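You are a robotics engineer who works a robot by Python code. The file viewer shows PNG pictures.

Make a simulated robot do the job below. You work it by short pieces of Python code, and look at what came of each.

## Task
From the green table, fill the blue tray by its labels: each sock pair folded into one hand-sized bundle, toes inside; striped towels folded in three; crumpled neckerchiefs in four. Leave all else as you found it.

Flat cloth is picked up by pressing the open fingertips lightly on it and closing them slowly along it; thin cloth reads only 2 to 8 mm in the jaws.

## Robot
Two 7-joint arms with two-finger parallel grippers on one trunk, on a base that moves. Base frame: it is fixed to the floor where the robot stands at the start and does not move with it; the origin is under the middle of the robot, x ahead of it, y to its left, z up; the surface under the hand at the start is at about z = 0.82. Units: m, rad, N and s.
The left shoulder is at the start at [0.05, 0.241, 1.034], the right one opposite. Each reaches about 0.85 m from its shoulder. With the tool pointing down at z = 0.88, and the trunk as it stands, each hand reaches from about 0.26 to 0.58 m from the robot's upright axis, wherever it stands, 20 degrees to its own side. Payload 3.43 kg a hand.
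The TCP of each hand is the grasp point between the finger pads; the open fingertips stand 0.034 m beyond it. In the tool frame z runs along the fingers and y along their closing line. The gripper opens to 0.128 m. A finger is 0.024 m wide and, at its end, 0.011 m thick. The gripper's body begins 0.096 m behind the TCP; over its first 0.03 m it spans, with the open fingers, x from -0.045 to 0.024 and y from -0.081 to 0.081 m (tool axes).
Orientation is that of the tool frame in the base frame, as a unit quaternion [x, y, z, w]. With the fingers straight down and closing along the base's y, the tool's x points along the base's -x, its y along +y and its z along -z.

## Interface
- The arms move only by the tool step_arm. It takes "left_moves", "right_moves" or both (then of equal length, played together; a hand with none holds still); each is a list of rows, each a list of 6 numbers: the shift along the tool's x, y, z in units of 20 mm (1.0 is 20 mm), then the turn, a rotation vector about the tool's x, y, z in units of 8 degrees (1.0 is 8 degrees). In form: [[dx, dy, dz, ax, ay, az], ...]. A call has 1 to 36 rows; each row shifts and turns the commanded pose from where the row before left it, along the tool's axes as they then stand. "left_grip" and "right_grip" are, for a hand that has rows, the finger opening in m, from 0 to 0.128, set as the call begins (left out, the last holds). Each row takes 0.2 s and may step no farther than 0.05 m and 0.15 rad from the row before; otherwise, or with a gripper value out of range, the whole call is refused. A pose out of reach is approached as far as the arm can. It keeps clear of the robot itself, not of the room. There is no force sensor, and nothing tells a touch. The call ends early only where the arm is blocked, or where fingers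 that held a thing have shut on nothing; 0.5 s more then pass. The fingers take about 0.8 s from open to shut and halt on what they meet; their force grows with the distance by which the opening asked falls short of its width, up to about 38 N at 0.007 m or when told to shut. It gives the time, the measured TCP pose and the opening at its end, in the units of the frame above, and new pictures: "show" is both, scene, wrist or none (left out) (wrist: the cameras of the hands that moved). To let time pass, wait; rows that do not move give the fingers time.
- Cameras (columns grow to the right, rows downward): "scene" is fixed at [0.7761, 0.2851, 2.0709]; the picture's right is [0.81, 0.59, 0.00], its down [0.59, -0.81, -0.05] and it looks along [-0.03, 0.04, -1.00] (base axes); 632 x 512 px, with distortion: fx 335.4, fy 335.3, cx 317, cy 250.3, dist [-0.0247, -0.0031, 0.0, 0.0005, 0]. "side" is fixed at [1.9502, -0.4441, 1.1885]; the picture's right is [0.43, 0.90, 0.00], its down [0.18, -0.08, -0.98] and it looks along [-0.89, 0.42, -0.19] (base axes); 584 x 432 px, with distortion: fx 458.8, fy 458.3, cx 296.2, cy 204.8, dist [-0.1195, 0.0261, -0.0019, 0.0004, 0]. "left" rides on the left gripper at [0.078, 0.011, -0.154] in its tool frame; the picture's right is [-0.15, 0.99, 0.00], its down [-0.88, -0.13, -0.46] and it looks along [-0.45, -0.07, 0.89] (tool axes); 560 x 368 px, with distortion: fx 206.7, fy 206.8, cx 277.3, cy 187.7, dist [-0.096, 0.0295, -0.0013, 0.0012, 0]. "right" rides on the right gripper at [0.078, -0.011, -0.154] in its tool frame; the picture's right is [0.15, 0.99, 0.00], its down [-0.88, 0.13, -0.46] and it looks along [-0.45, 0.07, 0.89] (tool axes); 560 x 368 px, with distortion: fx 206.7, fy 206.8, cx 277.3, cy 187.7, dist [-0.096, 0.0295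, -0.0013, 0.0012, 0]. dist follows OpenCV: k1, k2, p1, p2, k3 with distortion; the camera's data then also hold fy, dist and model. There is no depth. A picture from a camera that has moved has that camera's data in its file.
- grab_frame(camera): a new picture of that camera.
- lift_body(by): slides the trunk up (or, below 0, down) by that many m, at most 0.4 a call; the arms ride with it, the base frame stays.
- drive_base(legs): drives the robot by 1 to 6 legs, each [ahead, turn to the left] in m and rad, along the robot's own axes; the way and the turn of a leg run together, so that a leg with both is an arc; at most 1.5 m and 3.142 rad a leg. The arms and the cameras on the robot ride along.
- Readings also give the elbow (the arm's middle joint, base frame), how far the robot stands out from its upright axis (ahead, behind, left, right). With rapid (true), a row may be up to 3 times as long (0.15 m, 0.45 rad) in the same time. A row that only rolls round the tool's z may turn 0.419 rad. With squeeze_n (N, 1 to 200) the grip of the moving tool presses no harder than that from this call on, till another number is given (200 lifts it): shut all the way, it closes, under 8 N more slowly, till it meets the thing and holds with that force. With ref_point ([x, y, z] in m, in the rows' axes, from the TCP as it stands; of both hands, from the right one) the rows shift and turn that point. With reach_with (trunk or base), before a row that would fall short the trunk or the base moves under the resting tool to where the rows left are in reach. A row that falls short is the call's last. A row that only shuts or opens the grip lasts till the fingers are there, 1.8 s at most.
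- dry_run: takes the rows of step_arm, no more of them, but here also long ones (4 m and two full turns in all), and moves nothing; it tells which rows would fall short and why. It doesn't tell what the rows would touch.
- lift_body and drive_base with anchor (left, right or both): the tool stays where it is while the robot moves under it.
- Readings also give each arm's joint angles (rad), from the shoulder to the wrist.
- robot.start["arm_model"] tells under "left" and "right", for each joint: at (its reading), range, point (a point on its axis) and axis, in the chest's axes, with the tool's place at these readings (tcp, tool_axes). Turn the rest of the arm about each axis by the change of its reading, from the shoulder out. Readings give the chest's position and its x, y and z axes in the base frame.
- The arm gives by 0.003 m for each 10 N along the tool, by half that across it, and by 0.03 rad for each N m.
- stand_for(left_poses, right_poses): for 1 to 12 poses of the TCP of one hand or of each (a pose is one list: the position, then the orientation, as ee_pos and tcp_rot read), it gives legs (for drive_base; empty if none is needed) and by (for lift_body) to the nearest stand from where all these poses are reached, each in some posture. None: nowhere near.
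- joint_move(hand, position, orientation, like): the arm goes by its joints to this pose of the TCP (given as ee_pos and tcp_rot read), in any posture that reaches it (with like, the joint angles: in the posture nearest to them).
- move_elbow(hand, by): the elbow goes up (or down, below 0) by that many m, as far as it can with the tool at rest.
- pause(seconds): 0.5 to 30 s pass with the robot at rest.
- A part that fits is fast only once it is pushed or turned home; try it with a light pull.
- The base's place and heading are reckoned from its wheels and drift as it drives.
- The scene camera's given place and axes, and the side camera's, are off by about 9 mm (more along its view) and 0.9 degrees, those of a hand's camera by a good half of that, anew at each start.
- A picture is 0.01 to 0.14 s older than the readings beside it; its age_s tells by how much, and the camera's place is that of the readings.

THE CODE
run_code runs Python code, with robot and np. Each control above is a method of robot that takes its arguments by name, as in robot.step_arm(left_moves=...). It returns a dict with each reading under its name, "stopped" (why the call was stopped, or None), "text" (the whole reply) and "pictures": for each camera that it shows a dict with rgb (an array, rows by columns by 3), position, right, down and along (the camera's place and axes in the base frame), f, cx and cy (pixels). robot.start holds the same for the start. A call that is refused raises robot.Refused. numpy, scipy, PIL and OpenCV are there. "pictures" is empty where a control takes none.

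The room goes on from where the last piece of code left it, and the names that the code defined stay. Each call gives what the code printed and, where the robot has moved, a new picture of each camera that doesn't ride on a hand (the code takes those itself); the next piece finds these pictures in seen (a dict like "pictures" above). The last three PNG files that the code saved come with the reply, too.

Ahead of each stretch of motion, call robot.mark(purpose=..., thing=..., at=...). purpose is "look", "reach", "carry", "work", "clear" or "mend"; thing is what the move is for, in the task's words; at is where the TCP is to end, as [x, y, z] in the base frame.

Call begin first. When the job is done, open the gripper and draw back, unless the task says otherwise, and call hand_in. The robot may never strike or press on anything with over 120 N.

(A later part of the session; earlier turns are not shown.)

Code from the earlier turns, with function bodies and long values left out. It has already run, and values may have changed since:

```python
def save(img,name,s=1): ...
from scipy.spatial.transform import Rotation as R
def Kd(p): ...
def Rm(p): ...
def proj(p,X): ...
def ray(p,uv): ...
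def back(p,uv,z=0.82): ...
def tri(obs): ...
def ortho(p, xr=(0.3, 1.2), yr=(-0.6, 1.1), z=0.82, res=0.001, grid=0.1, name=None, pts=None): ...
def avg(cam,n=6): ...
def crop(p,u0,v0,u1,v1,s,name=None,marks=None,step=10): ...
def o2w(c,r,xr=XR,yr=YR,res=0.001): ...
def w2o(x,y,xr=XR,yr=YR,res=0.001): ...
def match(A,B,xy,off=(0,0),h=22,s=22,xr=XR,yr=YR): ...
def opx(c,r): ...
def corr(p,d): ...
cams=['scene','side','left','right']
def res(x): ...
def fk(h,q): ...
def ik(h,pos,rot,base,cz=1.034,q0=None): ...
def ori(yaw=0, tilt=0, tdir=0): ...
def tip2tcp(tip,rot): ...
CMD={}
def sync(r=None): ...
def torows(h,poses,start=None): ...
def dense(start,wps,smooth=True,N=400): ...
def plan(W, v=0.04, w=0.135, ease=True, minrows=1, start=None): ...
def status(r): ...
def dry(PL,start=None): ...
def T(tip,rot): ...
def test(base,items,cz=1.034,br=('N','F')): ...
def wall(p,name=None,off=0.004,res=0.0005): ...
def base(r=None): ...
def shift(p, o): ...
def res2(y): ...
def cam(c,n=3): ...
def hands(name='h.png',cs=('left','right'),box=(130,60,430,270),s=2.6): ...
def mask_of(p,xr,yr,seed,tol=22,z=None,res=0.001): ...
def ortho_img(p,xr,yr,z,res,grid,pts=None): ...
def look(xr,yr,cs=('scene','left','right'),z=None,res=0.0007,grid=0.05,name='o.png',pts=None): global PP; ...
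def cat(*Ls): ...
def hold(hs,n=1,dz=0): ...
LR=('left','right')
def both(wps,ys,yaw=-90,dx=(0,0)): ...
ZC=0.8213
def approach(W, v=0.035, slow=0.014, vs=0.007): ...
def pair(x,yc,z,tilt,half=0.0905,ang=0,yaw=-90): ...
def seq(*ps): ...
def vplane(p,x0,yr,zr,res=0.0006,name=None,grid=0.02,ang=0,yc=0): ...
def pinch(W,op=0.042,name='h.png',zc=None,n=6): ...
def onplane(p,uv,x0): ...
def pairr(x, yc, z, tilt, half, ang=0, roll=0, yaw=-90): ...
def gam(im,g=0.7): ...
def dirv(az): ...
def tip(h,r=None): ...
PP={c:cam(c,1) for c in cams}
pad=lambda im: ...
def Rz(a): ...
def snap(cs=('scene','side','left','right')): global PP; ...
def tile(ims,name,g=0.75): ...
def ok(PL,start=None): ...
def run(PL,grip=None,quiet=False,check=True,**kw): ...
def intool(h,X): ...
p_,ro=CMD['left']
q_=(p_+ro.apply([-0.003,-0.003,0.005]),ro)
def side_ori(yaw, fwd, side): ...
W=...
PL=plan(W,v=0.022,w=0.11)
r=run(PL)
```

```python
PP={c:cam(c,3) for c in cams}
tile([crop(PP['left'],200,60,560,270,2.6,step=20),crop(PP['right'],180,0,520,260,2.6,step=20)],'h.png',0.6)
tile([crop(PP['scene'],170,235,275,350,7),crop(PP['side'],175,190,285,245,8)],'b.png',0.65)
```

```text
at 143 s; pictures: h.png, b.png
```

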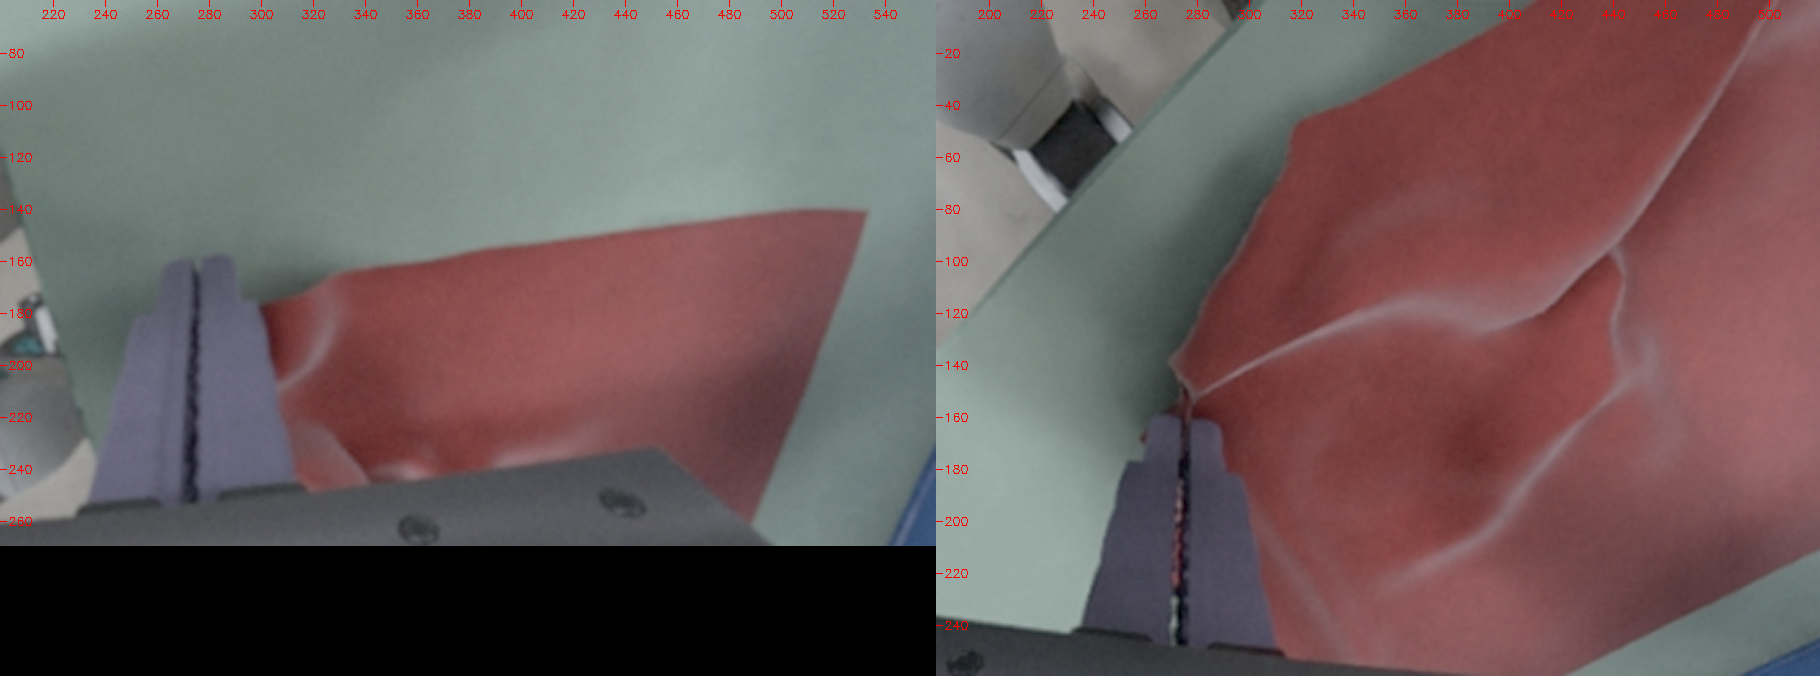

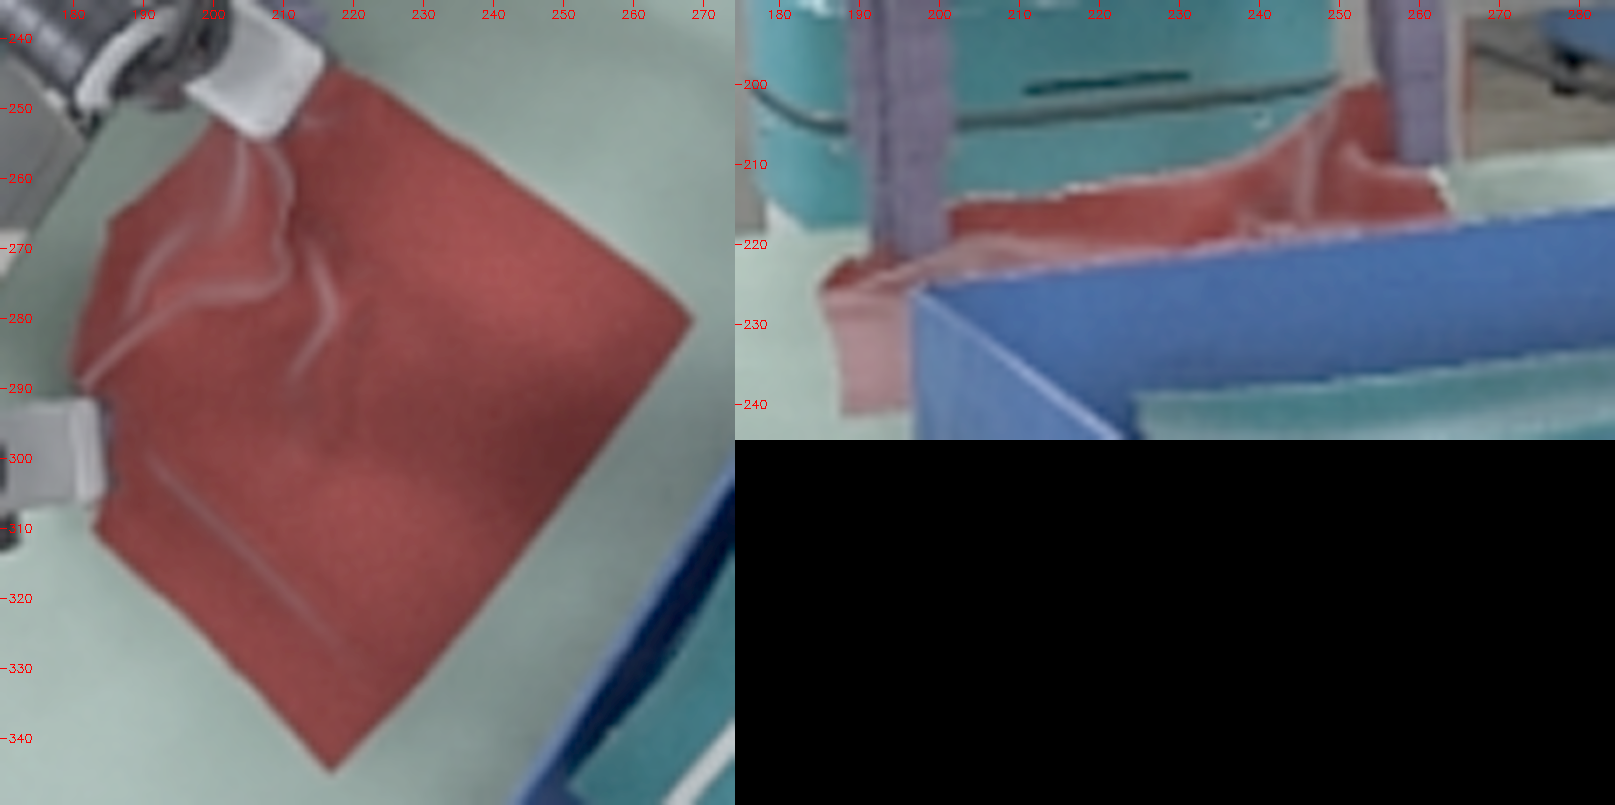

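```python
W={'left':[T([0.412,0.151,0.842],side_ori(-90,-5,8)),T([0.397,0.153,0.832],side_ori(-90,-8,10))],
   'right':[T([0.444,-0.105,0.836],ori(-50)),T([0.428,-0.109,0.826],ori(-50))]}
r=run(plan(W,v=0.01))
look((0.34,0.74),(-0.2,0.2),res=0.00075)
```

```text
left tip [0.3971 0.153  0.8315] err mm [ 0.   0.  -0.5] deg 0.4 w 0.0018 q [2.04, 0.42, -1.77, 2.22, 2.07, -1.48, 0.08] el [0.447, 0.399, 1.162]
right tip [ 0.4257 -0.1072  0.827 ] err mm [-2.2  1.6  1. ] deg 0.3 w 0.002 q [2.12, 0.8, -1.86, 2.44, -1.22, 1.37, -0.7] el [0.409, -0.404, 1.15]
t 144.6 base [0.143, 0.0408, 0.038] chest [0.147, 0.0383, 1.0341] stopped None
at 145 s; pictures: scene, side, o.png
```

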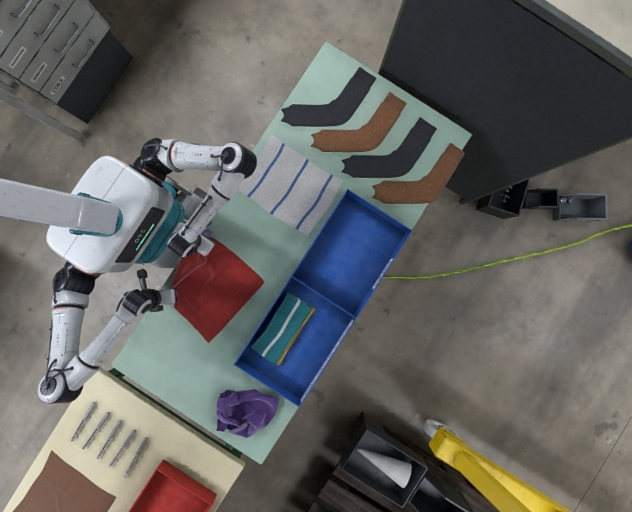

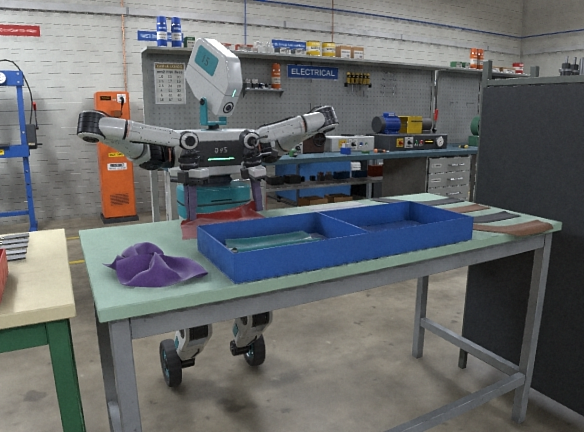

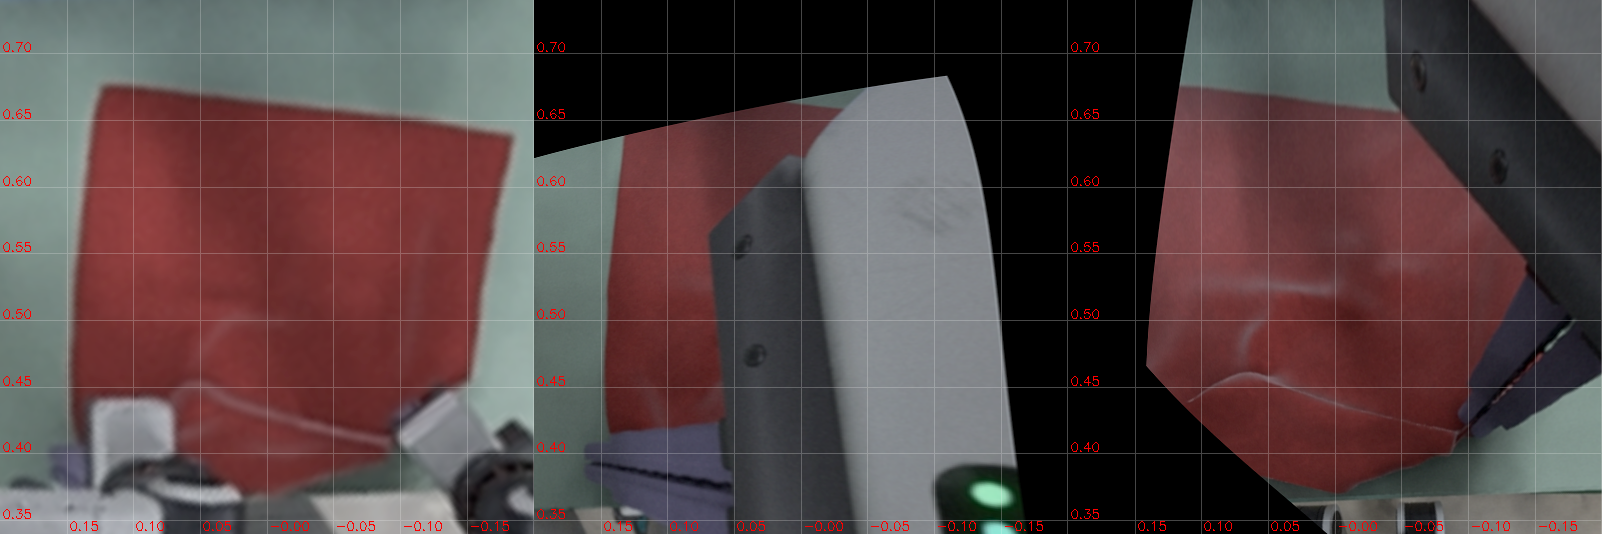

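```python
robot.mark(purpose='clear',thing='red neckerchief',at=[0.5,0.11,0.94])
A_=plan({'left':[T([0.392,0.156,0.838],side_ori(-90,-8,10)),T([0.392,0.165,0.865],side_ori(-90,-7,8))],'right':[T([0.424,-0.112,0.83],ori(-50)),T([0.422,-0.114,0.865],ori(-52))]},v=0.012)
B_=plan({'left':[T([0.44,0.15,0.90],ori(-93)),T([0.52,0.11,0.905],ori(-96))],'right':[T([0.45,-0.12,0.90],ori(-72)),T([0.50,-0.135,0.905],ori(-96))]},v=0.03,start={h:A_[h][-1] for h in LR})
r=run(cat(hold(LR,1),A_,B_),grip={'left':0.044,'right':0.044})
look((0.32,0.72),(-0.22,0.18),res=0.00075)
```

```text
left tip [0.52   0.1106 0.9044] err mm [ 0.1  0.5 -0.6] deg 0.2 w 0.044 q [2.06, 0.43, -1.66, 1.85, 2.03, -1.56, -0.31] el [0.443, 0.4, 1.169]
right tip [ 0.4978 -0.1335  0.9047] err mm [-2.   1.5 -0.3] deg 0.4 w 0.0442 q [2.3, 0.83, -1.9, 2.12, -1.04, 1.53, -0.24] el [0.383, -0.41, 1.178]
t 148.7 base [0.143, 0.0408, 0.038] chest [0.147, 0.0384, 1.0342] stopped None
at 149 s; pictures: scene, side, o.png
```

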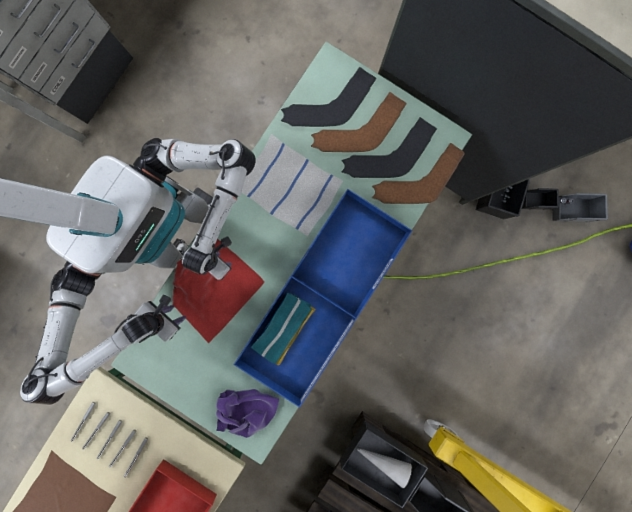

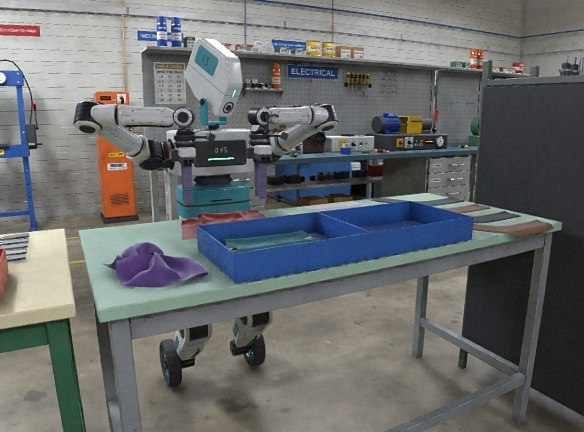

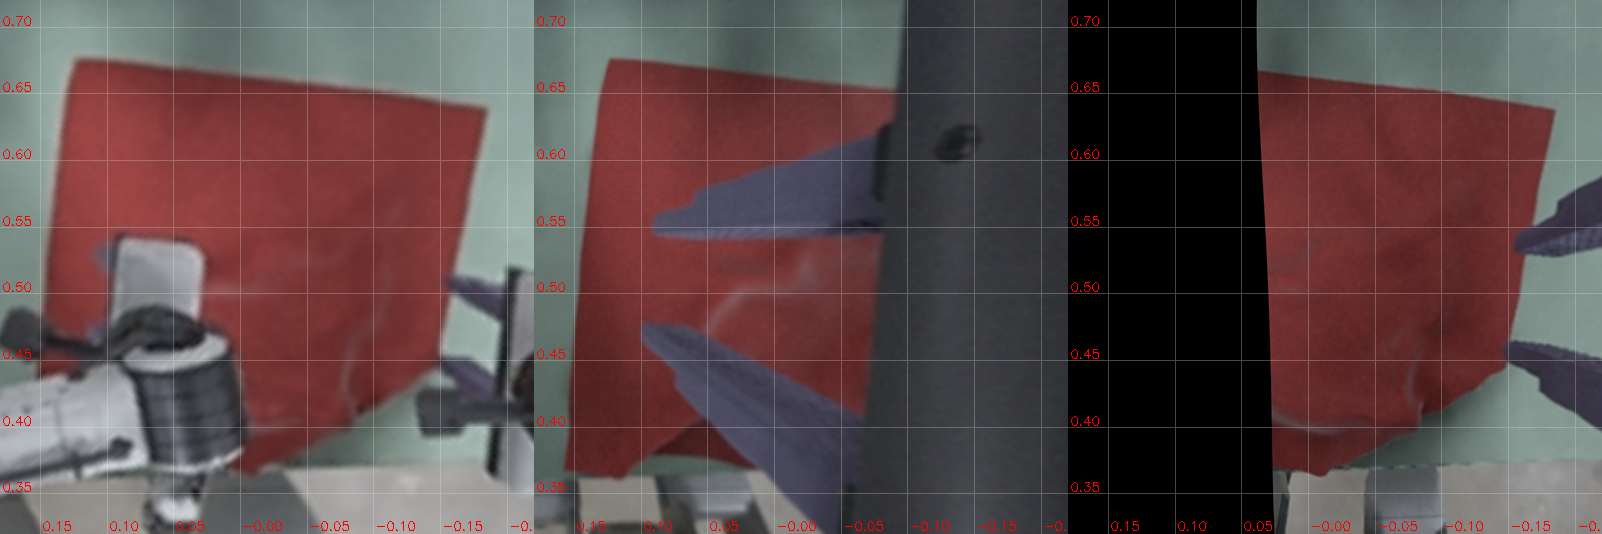

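```python
robot.mark(purpose='reach',thing='red neckerchief',at=[0.518,0.106,0.853])
sync()
gl=np.array([0.518,0.107,ZC-0.003]);gr=np.array([0.4895,-0.128,ZC-0.003])
W={'left':[T(gl,ori(-96.5))],'right':[T(gr,ori(-99))]}
r=pinch(W,op=0.042,zc=ZC)
hands(box=(130,20,430,240),s=2.6);look((0.32,0.72),(-0.22,0.18),res=0.00075)
```

```text
left tip [0.5181 0.1063 0.8212] err mm [ 0.  -0.6  2.9] deg 0.3 w 0.0408 q [1.94, 0.42, -1.78, 1.95, 1.86, -1.4, -0.25] el [0.459, 0.399, 1.135]
right tip [ 0.49   -0.1267  0.8213] err mm [0.3 1.1 3. ] deg 0.5 w 0.0413 q [2.17, 0.82, -2.02, 2.25, -1.25, 1.33, -0.08] el [0.402, -0.409, 1.154]
t 150.4 base [0.143, 0.0408, 0.038] chest [0.1466, 0.0385, 1.0339] stopped None
left tip [0.5184 0.1063 0.8211] err mm [ 0.3 -0.6  2.8] deg 0.3 w 0.002 q [1.94, 0.42, -1.78, 1.95, 1.87, -1.4, -0.25] el [0.459, 0.398, 1.134]
right tip [ 0.4902 -0.127   0.8212] err mm [0.6 0.8 2.9] deg 0.4 w 0.002 q [2.17, 0.82, -2.02, 2.25, -1.25, 1.33, -0.08] el [0.402, -0.409, 1.153]
t 153.4 base [0.143, 0.0408, 0.038] chest [0.1466, 0.0384, 1.0337] stopped None
at 153 s; pictures: scene, side, h.png, o.png
```

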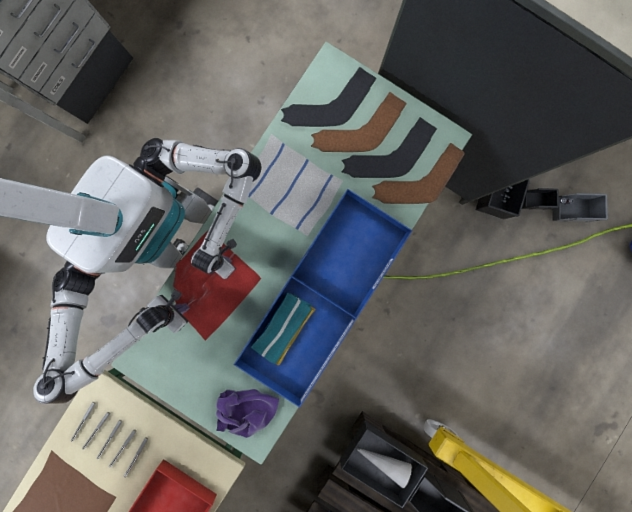

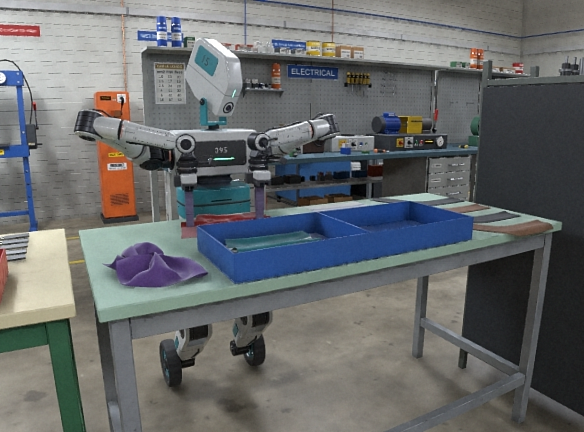

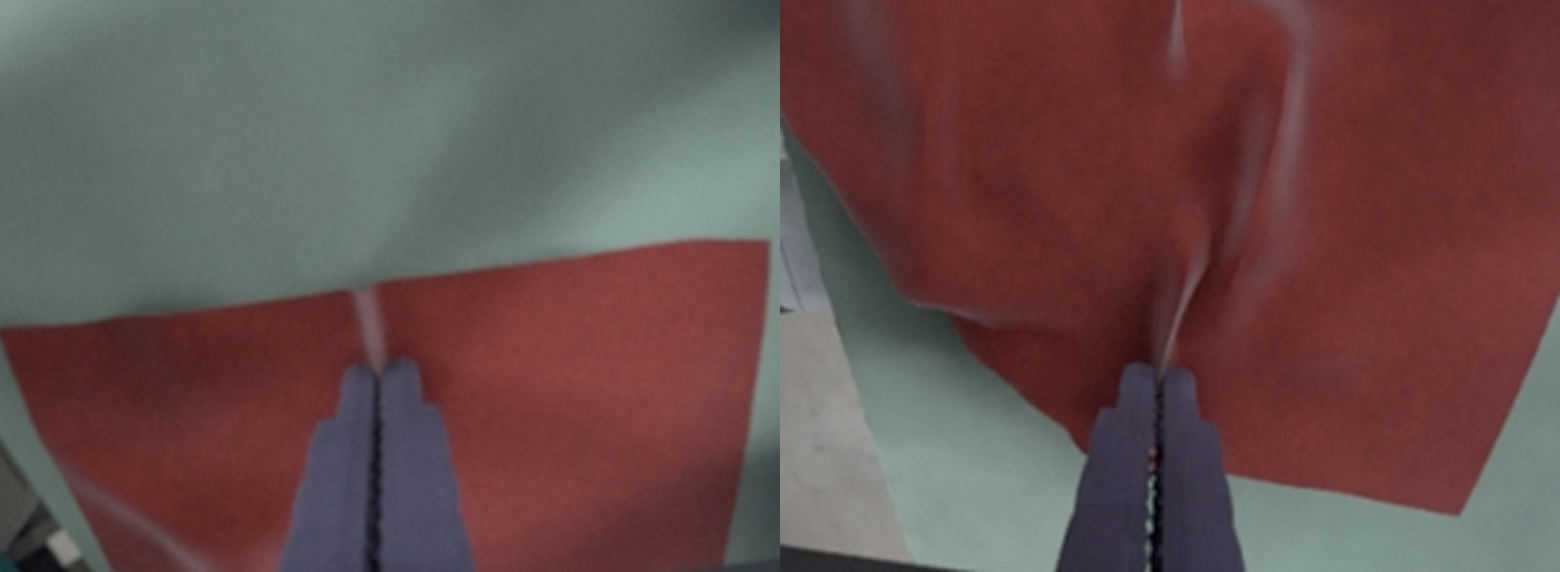

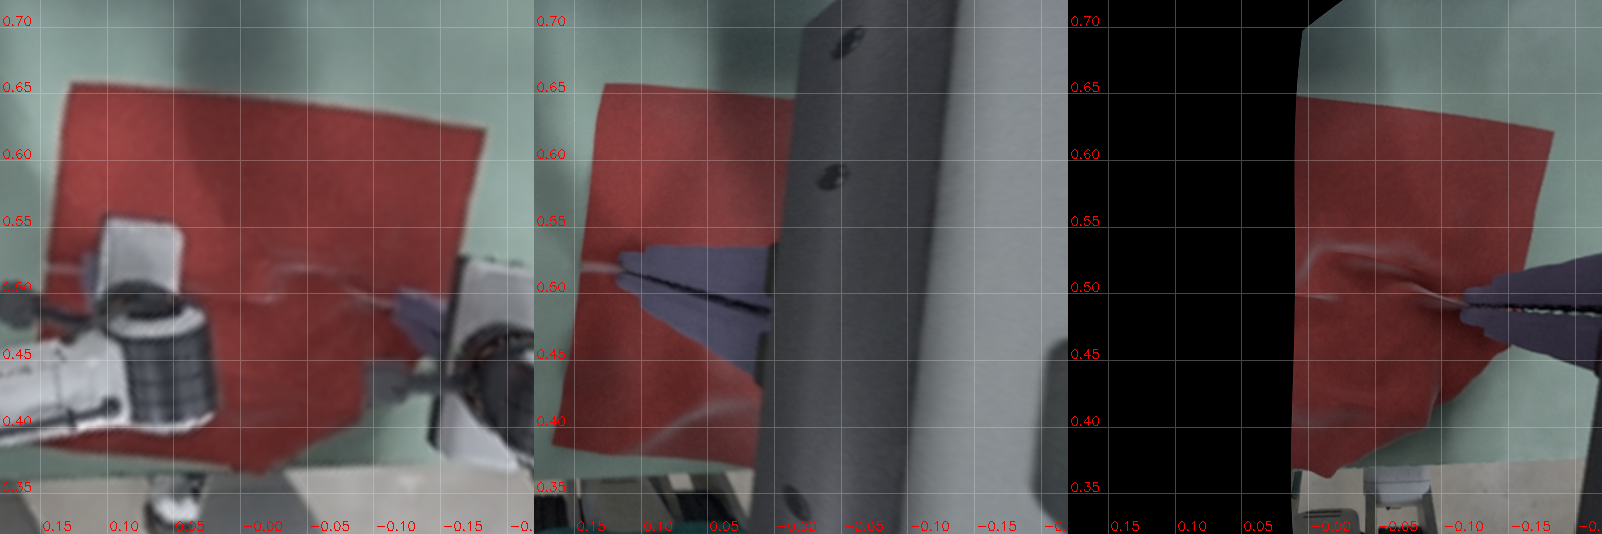

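```python
robot.mark(purpose='work',thing='red neckerchief',at=[0.48,0.11,1.04])
HF=0.1205
PL=plan(seq(pair(0.502,-0.01,0.90,0,0.119,-6),pair(0.485,-0.01,1.0,0,HF,0)),v=0.025)
r=run(PL);robot.pause(seconds=1.0)
snap();vplane(PP['side'],0.485,(-0.22,0.2),(0.82,1.06),name='b.png')
tile([crop(PP['left'],130,60,400,260,3,step=20),crop(PP['right'],130,0,400,220,3,step=20)],'h.png',0.65)
```

```text
left tip [0.4846 0.1108 1.0008] err mm [-0.6  0.4  0.8] deg 0.4 w 0.002 q [2.25, 0.43, -1.56, 1.79, 2.24, -1.71, -0.19] el [0.412, 0.399, 1.216]
right tip [ 0.4852 -0.1309  1.001 ] err mm [ 0.2 -0.5  1. ] deg 0.3 w 0.002 q [2.44, 0.78, -1.78, 1.96, -0.85, 1.73, -0.37] el [0.365, -0.401, 1.21]
t 155.7 base [0.143, 0.0408, 0.038] chest [0.1471, 0.0383, 1.0342] stopped None
at 157 s; pictures: scene, side, b.png, h.png
```

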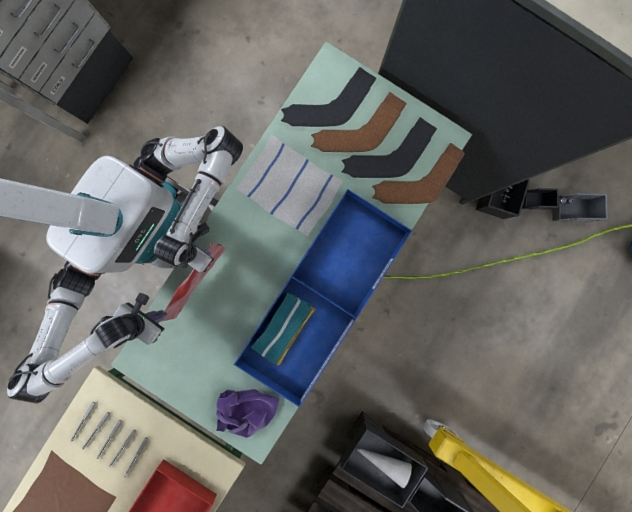

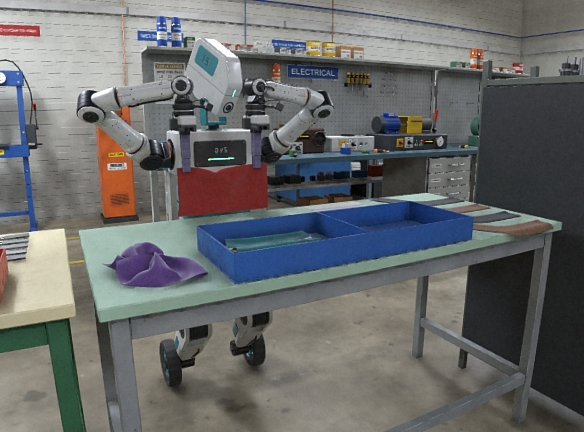

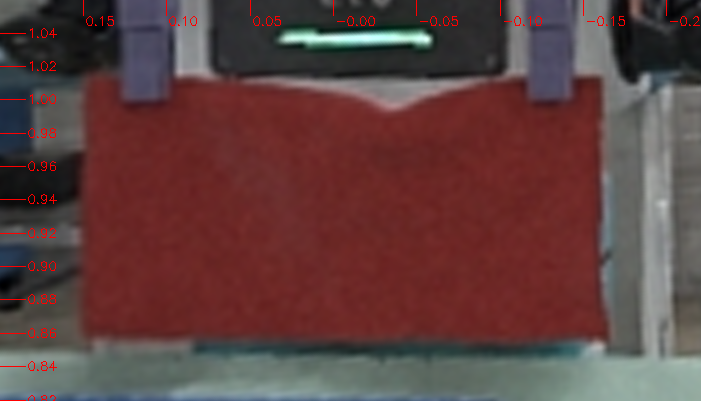

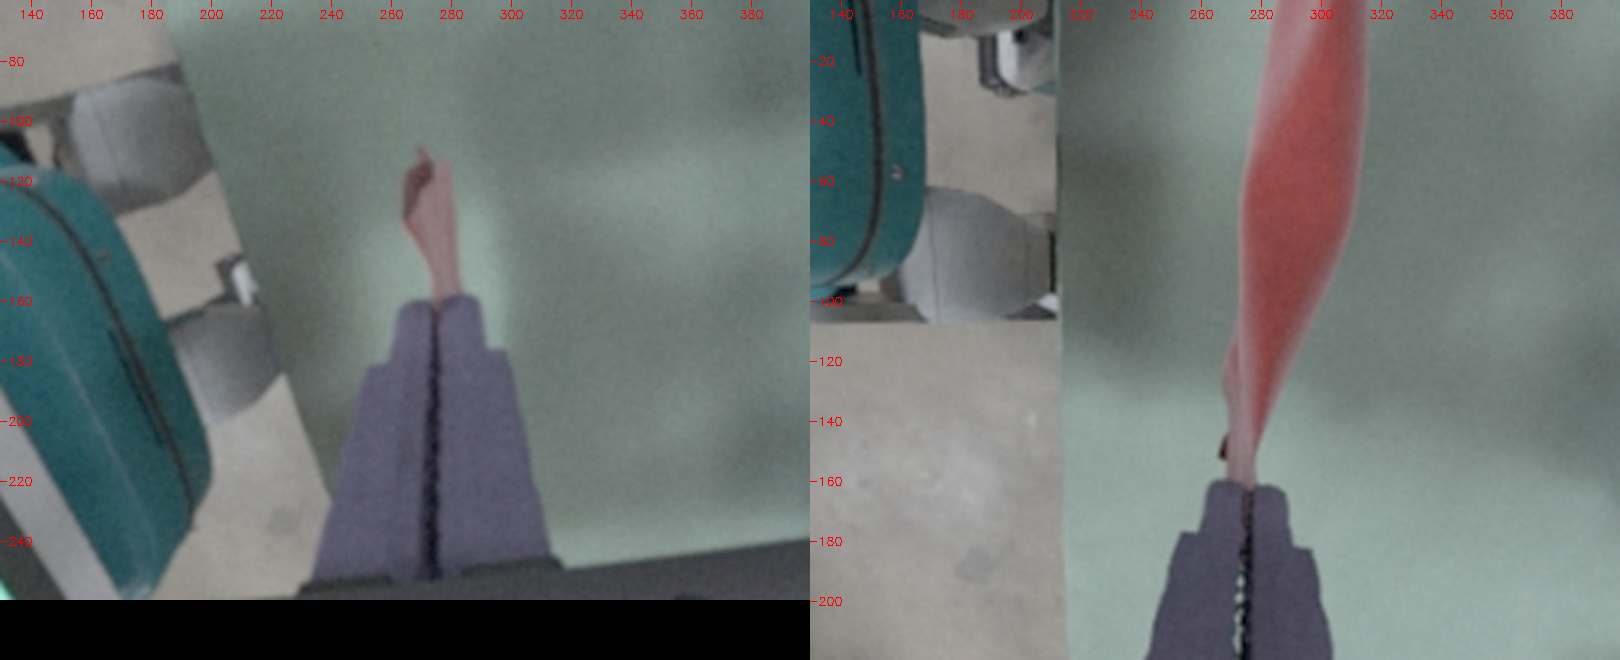

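```python
robot.mark(purpose='work',thing='red neckerchief',at=[0.645,0.11,0.87])
HF=0.1245
PL=plan(seq(pair(0.48,-0.01,0.975,0,HF,0),pair(0.505,-0.01,0.95,-3,HF,0),pair(0.58,-0.01,0.882,-14,HF,0),pair(0.632,-0.01,0.842,-22,0.123,0)),v=0.018)
r=run(PL)
look((0.42,0.72),(-0.22,0.2),res=0.0008)
```

```text
left tip [0.6321 0.1123 0.8431] err mm [-0.1 -0.6  1.2] deg 0.4 w 0.002 q [1.76, 0.09, -1.75, 0.86, 2.08, -1.85, -0.8] el [0.495, 0.298, 1.089]
right tip [ 0.6319 -0.1332  0.8428] err mm [-0.3 -0.3  0.9] deg 0.5 w 0.002 q [1.88, 0.44, -1.94, 1.15, -0.98, 1.77, -0.89] el [0.486, -0.306, 1.115]
t 160.6 base [0.143, 0.0408, 0.038] chest [0.147, 0.0382, 1.0346] stopped None
at 161 s; pictures: scene, side, o.png
```

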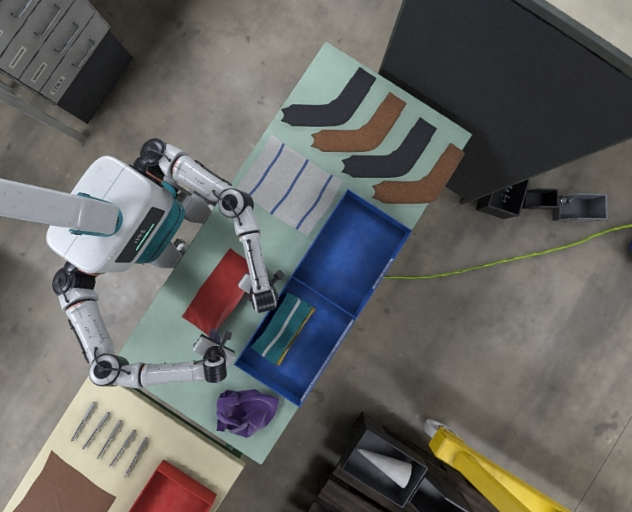

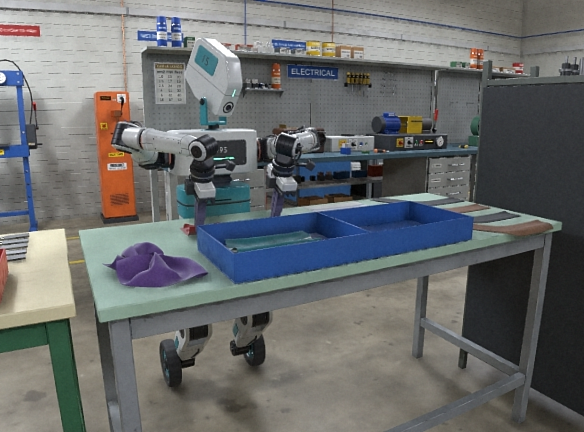

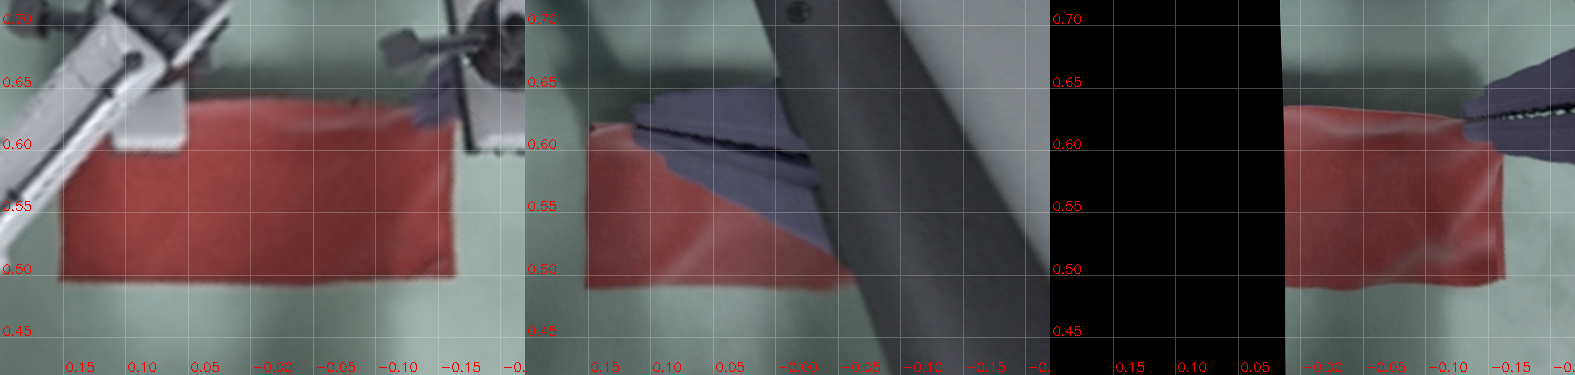

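```python
robot.mark(purpose='clear',thing='red neckerchief',at=[0.57,-0.08,0.95])
A_=plan(seq(pair(0.637,-0.01,0.842,-22,0.123,0),pair(0.662,-0.01,0.848,-18,0.123,0)),v=0.009)
B_=plan({'left':[T([0.665,0.12,0.885],ori(-90,-12)),T([0.60,0.25,0.95],ori(-90))],'right':[T([0.665,-0.133,0.885],ori(-90,-12)),T([0.58,-0.135,0.92],ori(-75))]},v=0.035,start={h:A_[h][-1] for h in LR})
r=run(cat(hold(LR,1),A_,B_),grip={'left':0.024,'right':0.024})
look((0.44,0.70),(-0.22,0.2),res=0.0005,cs=('scene','right'))
tile([crop(cam('right',4),130,0,420,240,4,step=20)],'h.png',0.6)
```

```text
left tip [0.5994 0.2497 0.951 ] err mm [-0.7 -0.2  1. ] deg 0.2 w 0.024 q [2.12, 0.69, -1.74, 1.61, 2.0, -1.74, -0.68] el [0.4, 0.469, 1.162]
right tip [ 0.5805 -0.1352  0.921 ] err mm [ 0.2 -0.3  1. ] deg 0.6 w 0.024 q [2.2, 0.72, -1.87, 1.8, -1.1, 1.59, -0.79] el [0.412, -0.386, 1.173]
t 164.4 base [0.143, 0.0407, 0.038] chest [0.1471, 0.0383, 1.0334] stopped None
at 164 s; pictures: scene, side, o.png, h.png
```

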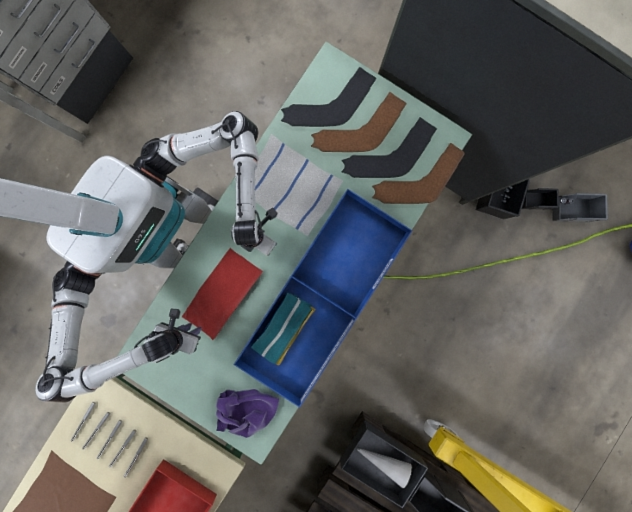

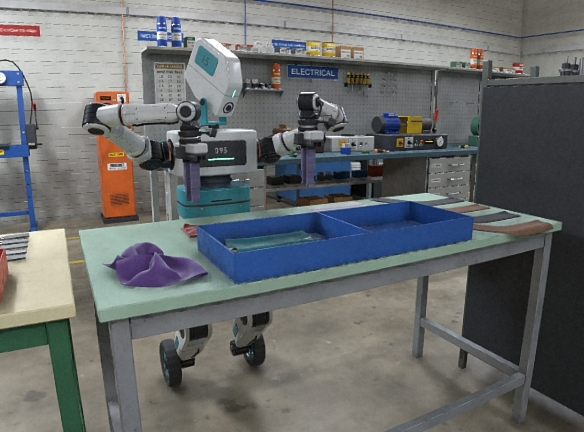

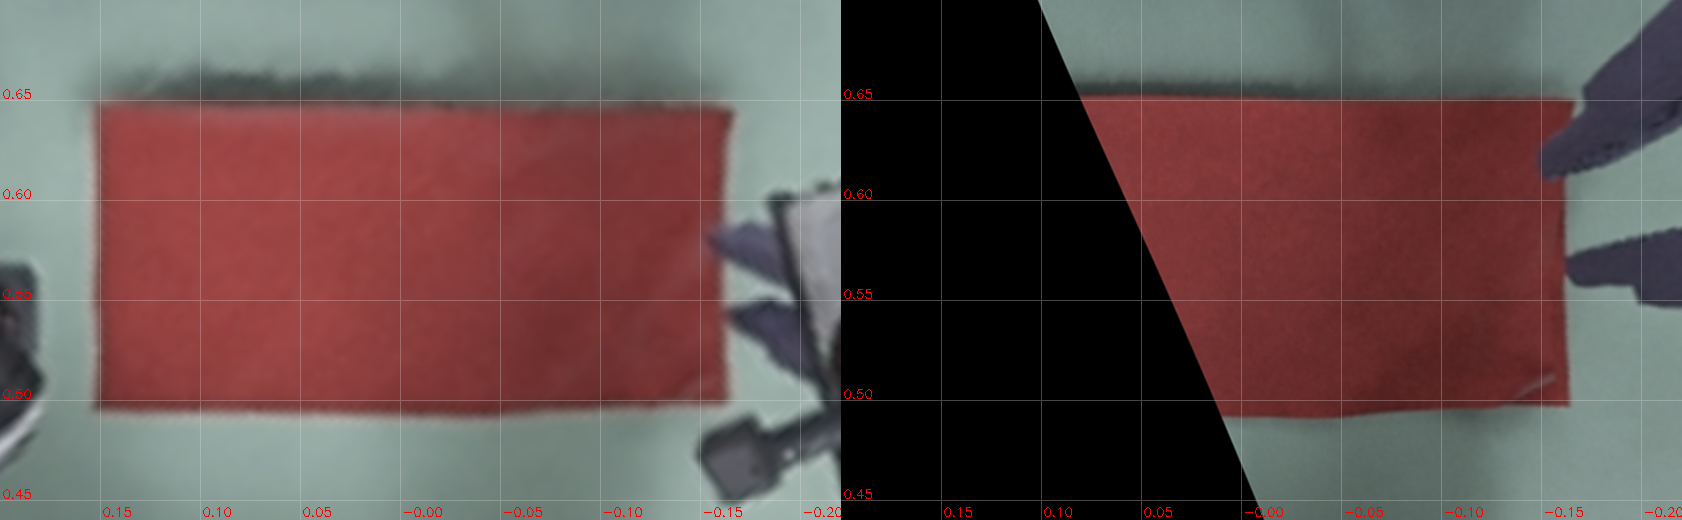

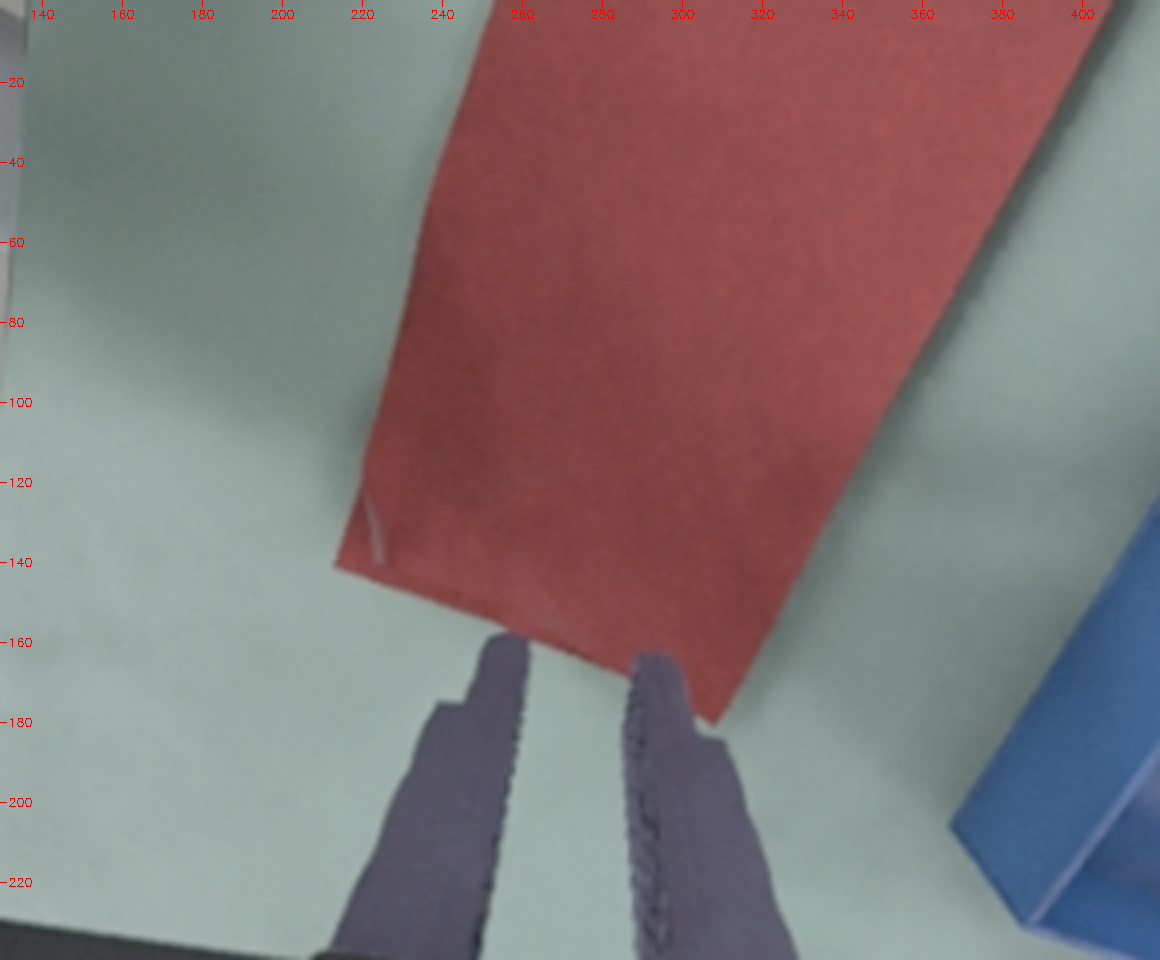

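```python
robot.mark(purpose='reach',thing='red neckerchief',at=[0.571,-0.0055,0.855])
W={'right':[T([0.573,-0.04,0.88],ori(-15)),T([0.571,-0.0055,0.8200],ori(0))]}
r=pinch(W,op=0.046)
look((0.44,0.70),(-0.22,0.2),res=0.0005,cs=('scene','right'))
hands(cs=('right',),box=(100,20,460,240),s=3)
```

```text
left tip [0.5996 0.2497 0.9509] err mm [-0.6 -0.2  0.9] deg 0.4 w 0.024 q [2.12, 0.69, -1.74, 1.62, 2.0, -1.73, -0.67] el [0.4, 0.469, 1.163]
right tip [ 0.5719 -0.005   0.8216] err mm [0.9 0.4 1.6] deg 0.2 w 0.046 q [1.91, 0.39, -1.79, 1.76, -1.28, 1.43, -1.79] el [0.487, -0.292, 1.127]
t 167.7 base [0.143, 0.0408, 0.038] chest [0.147, 0.0384, 1.0345] stopped None
left tip [0.5997 0.2496 0.9509] err mm [-0.5 -0.3  0.9] deg 0.4 w 0.024 q [2.12, 0.69, -1.74, 1.62, 2.0, -1.73, -0.67] el [0.4, 0.469, 1.163]
right tip [ 0.572  -0.0052  0.8219] err mm [0.7 0.2 1.9] deg 0.5 w 0.002 q [1.91, 0.39, -1.79, 1.77, -1.29, 1.43, -1.79] el [0.487, -0.293, 1.128]
t 170.6 base [0.143, 0.0408, 0.038] chest [0.1471, 0.0384, 1.0345] stopped None
at 171 s; pictures: scene, side, o.png, h.png
```

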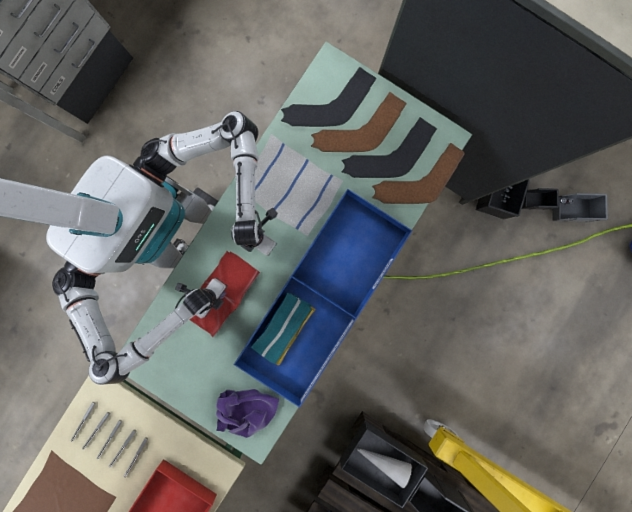

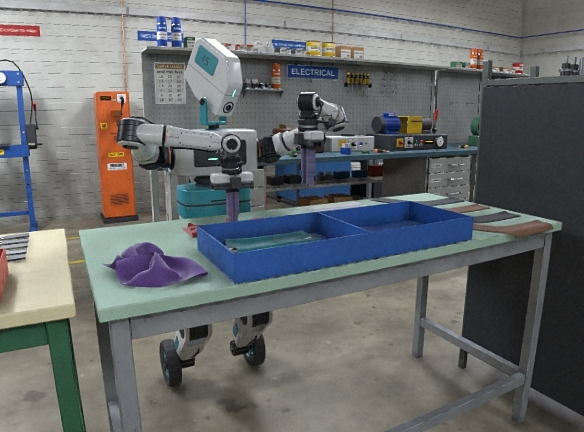

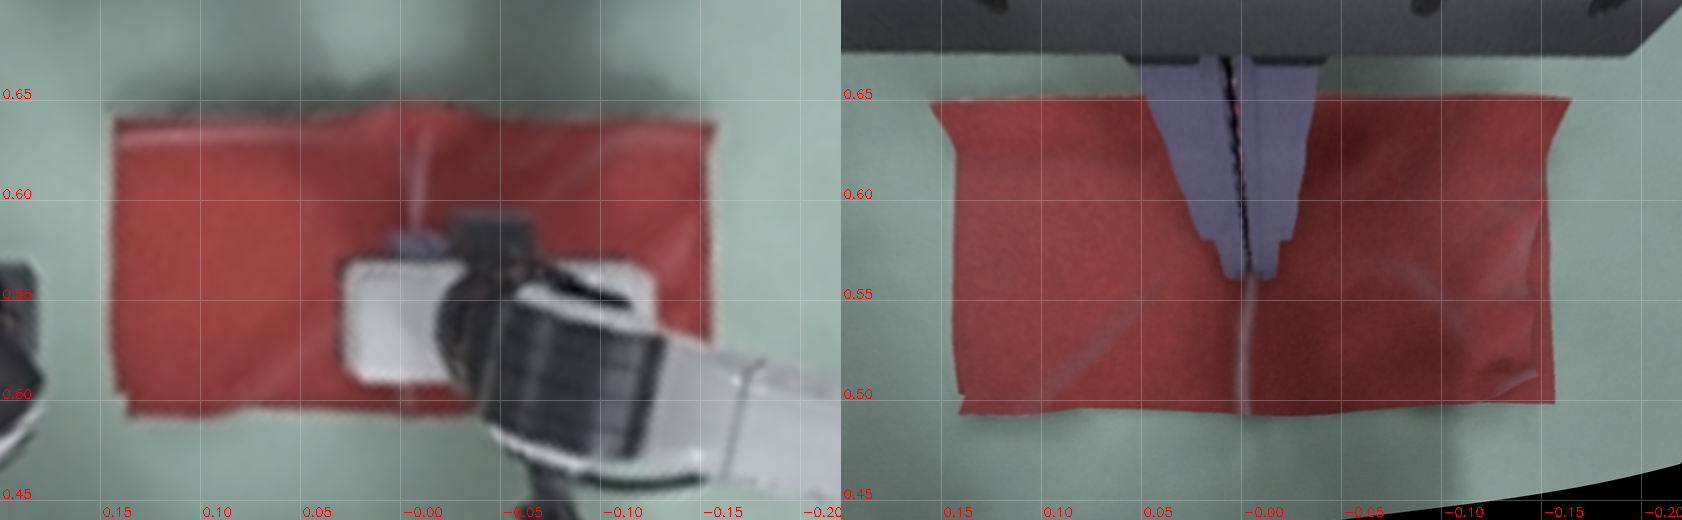

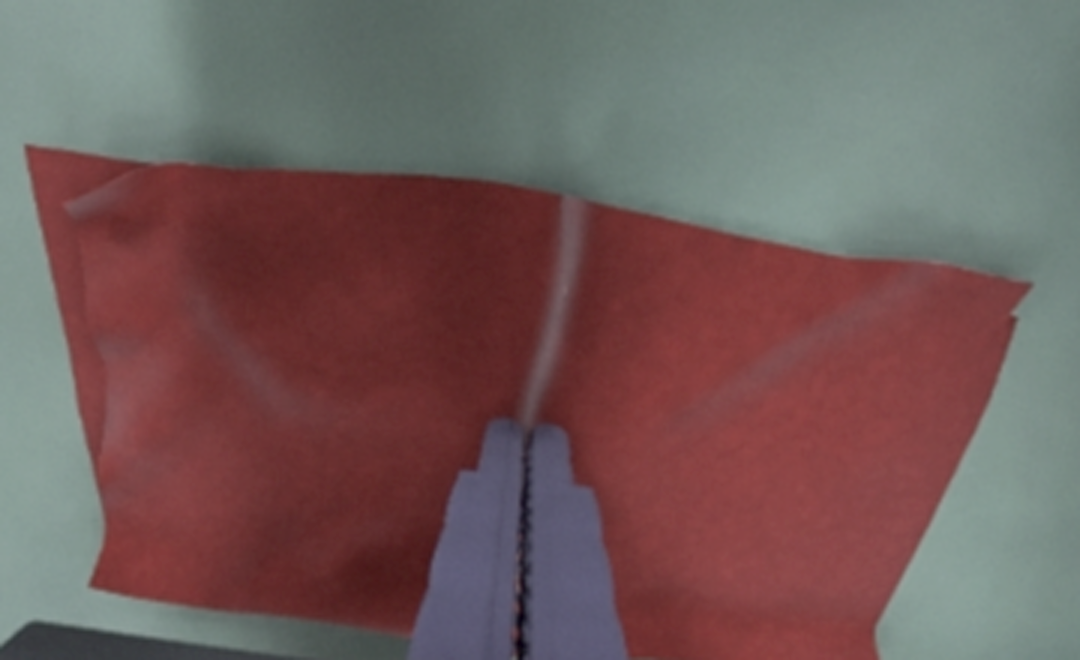

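```python
robot.mark(purpose='carry',thing='red neckerchief',at=[0.571,-0.0055,0.92])
r=run(plan({'right':[T([0.571,-0.0055,0.885],ori(0))]},v=0.018))
snap();tile([crop(PP['right'],120,40,440,240,3,step=20),crop(PP['side'],175,180,285,245,8)],'h.png',0.65)
```

```text
left tip [0.5996 0.2496 0.9509] err mm [-0.6 -0.3  0.9] deg 0.4 w 0.024 q [2.12, 0.69, -1.74, 1.62, 2.0, -1.73, -0.67] el [0.4, 0.469, 1.163]
right tip [ 0.571  -0.0055  0.8866] err mm [-0.3 -0.1  1.6] deg 0.5 w 0.002 q [2.0, 0.39, -1.7, 1.71, -1.18, 1.55, -1.82] el [0.477, -0.292, 1.153]
t 171.9 base [0.143, 0.0408, 0.038] chest [0.147, 0.0384, 1.0345] stopped None
at 172 s; pictures: scene, side, h.png
```

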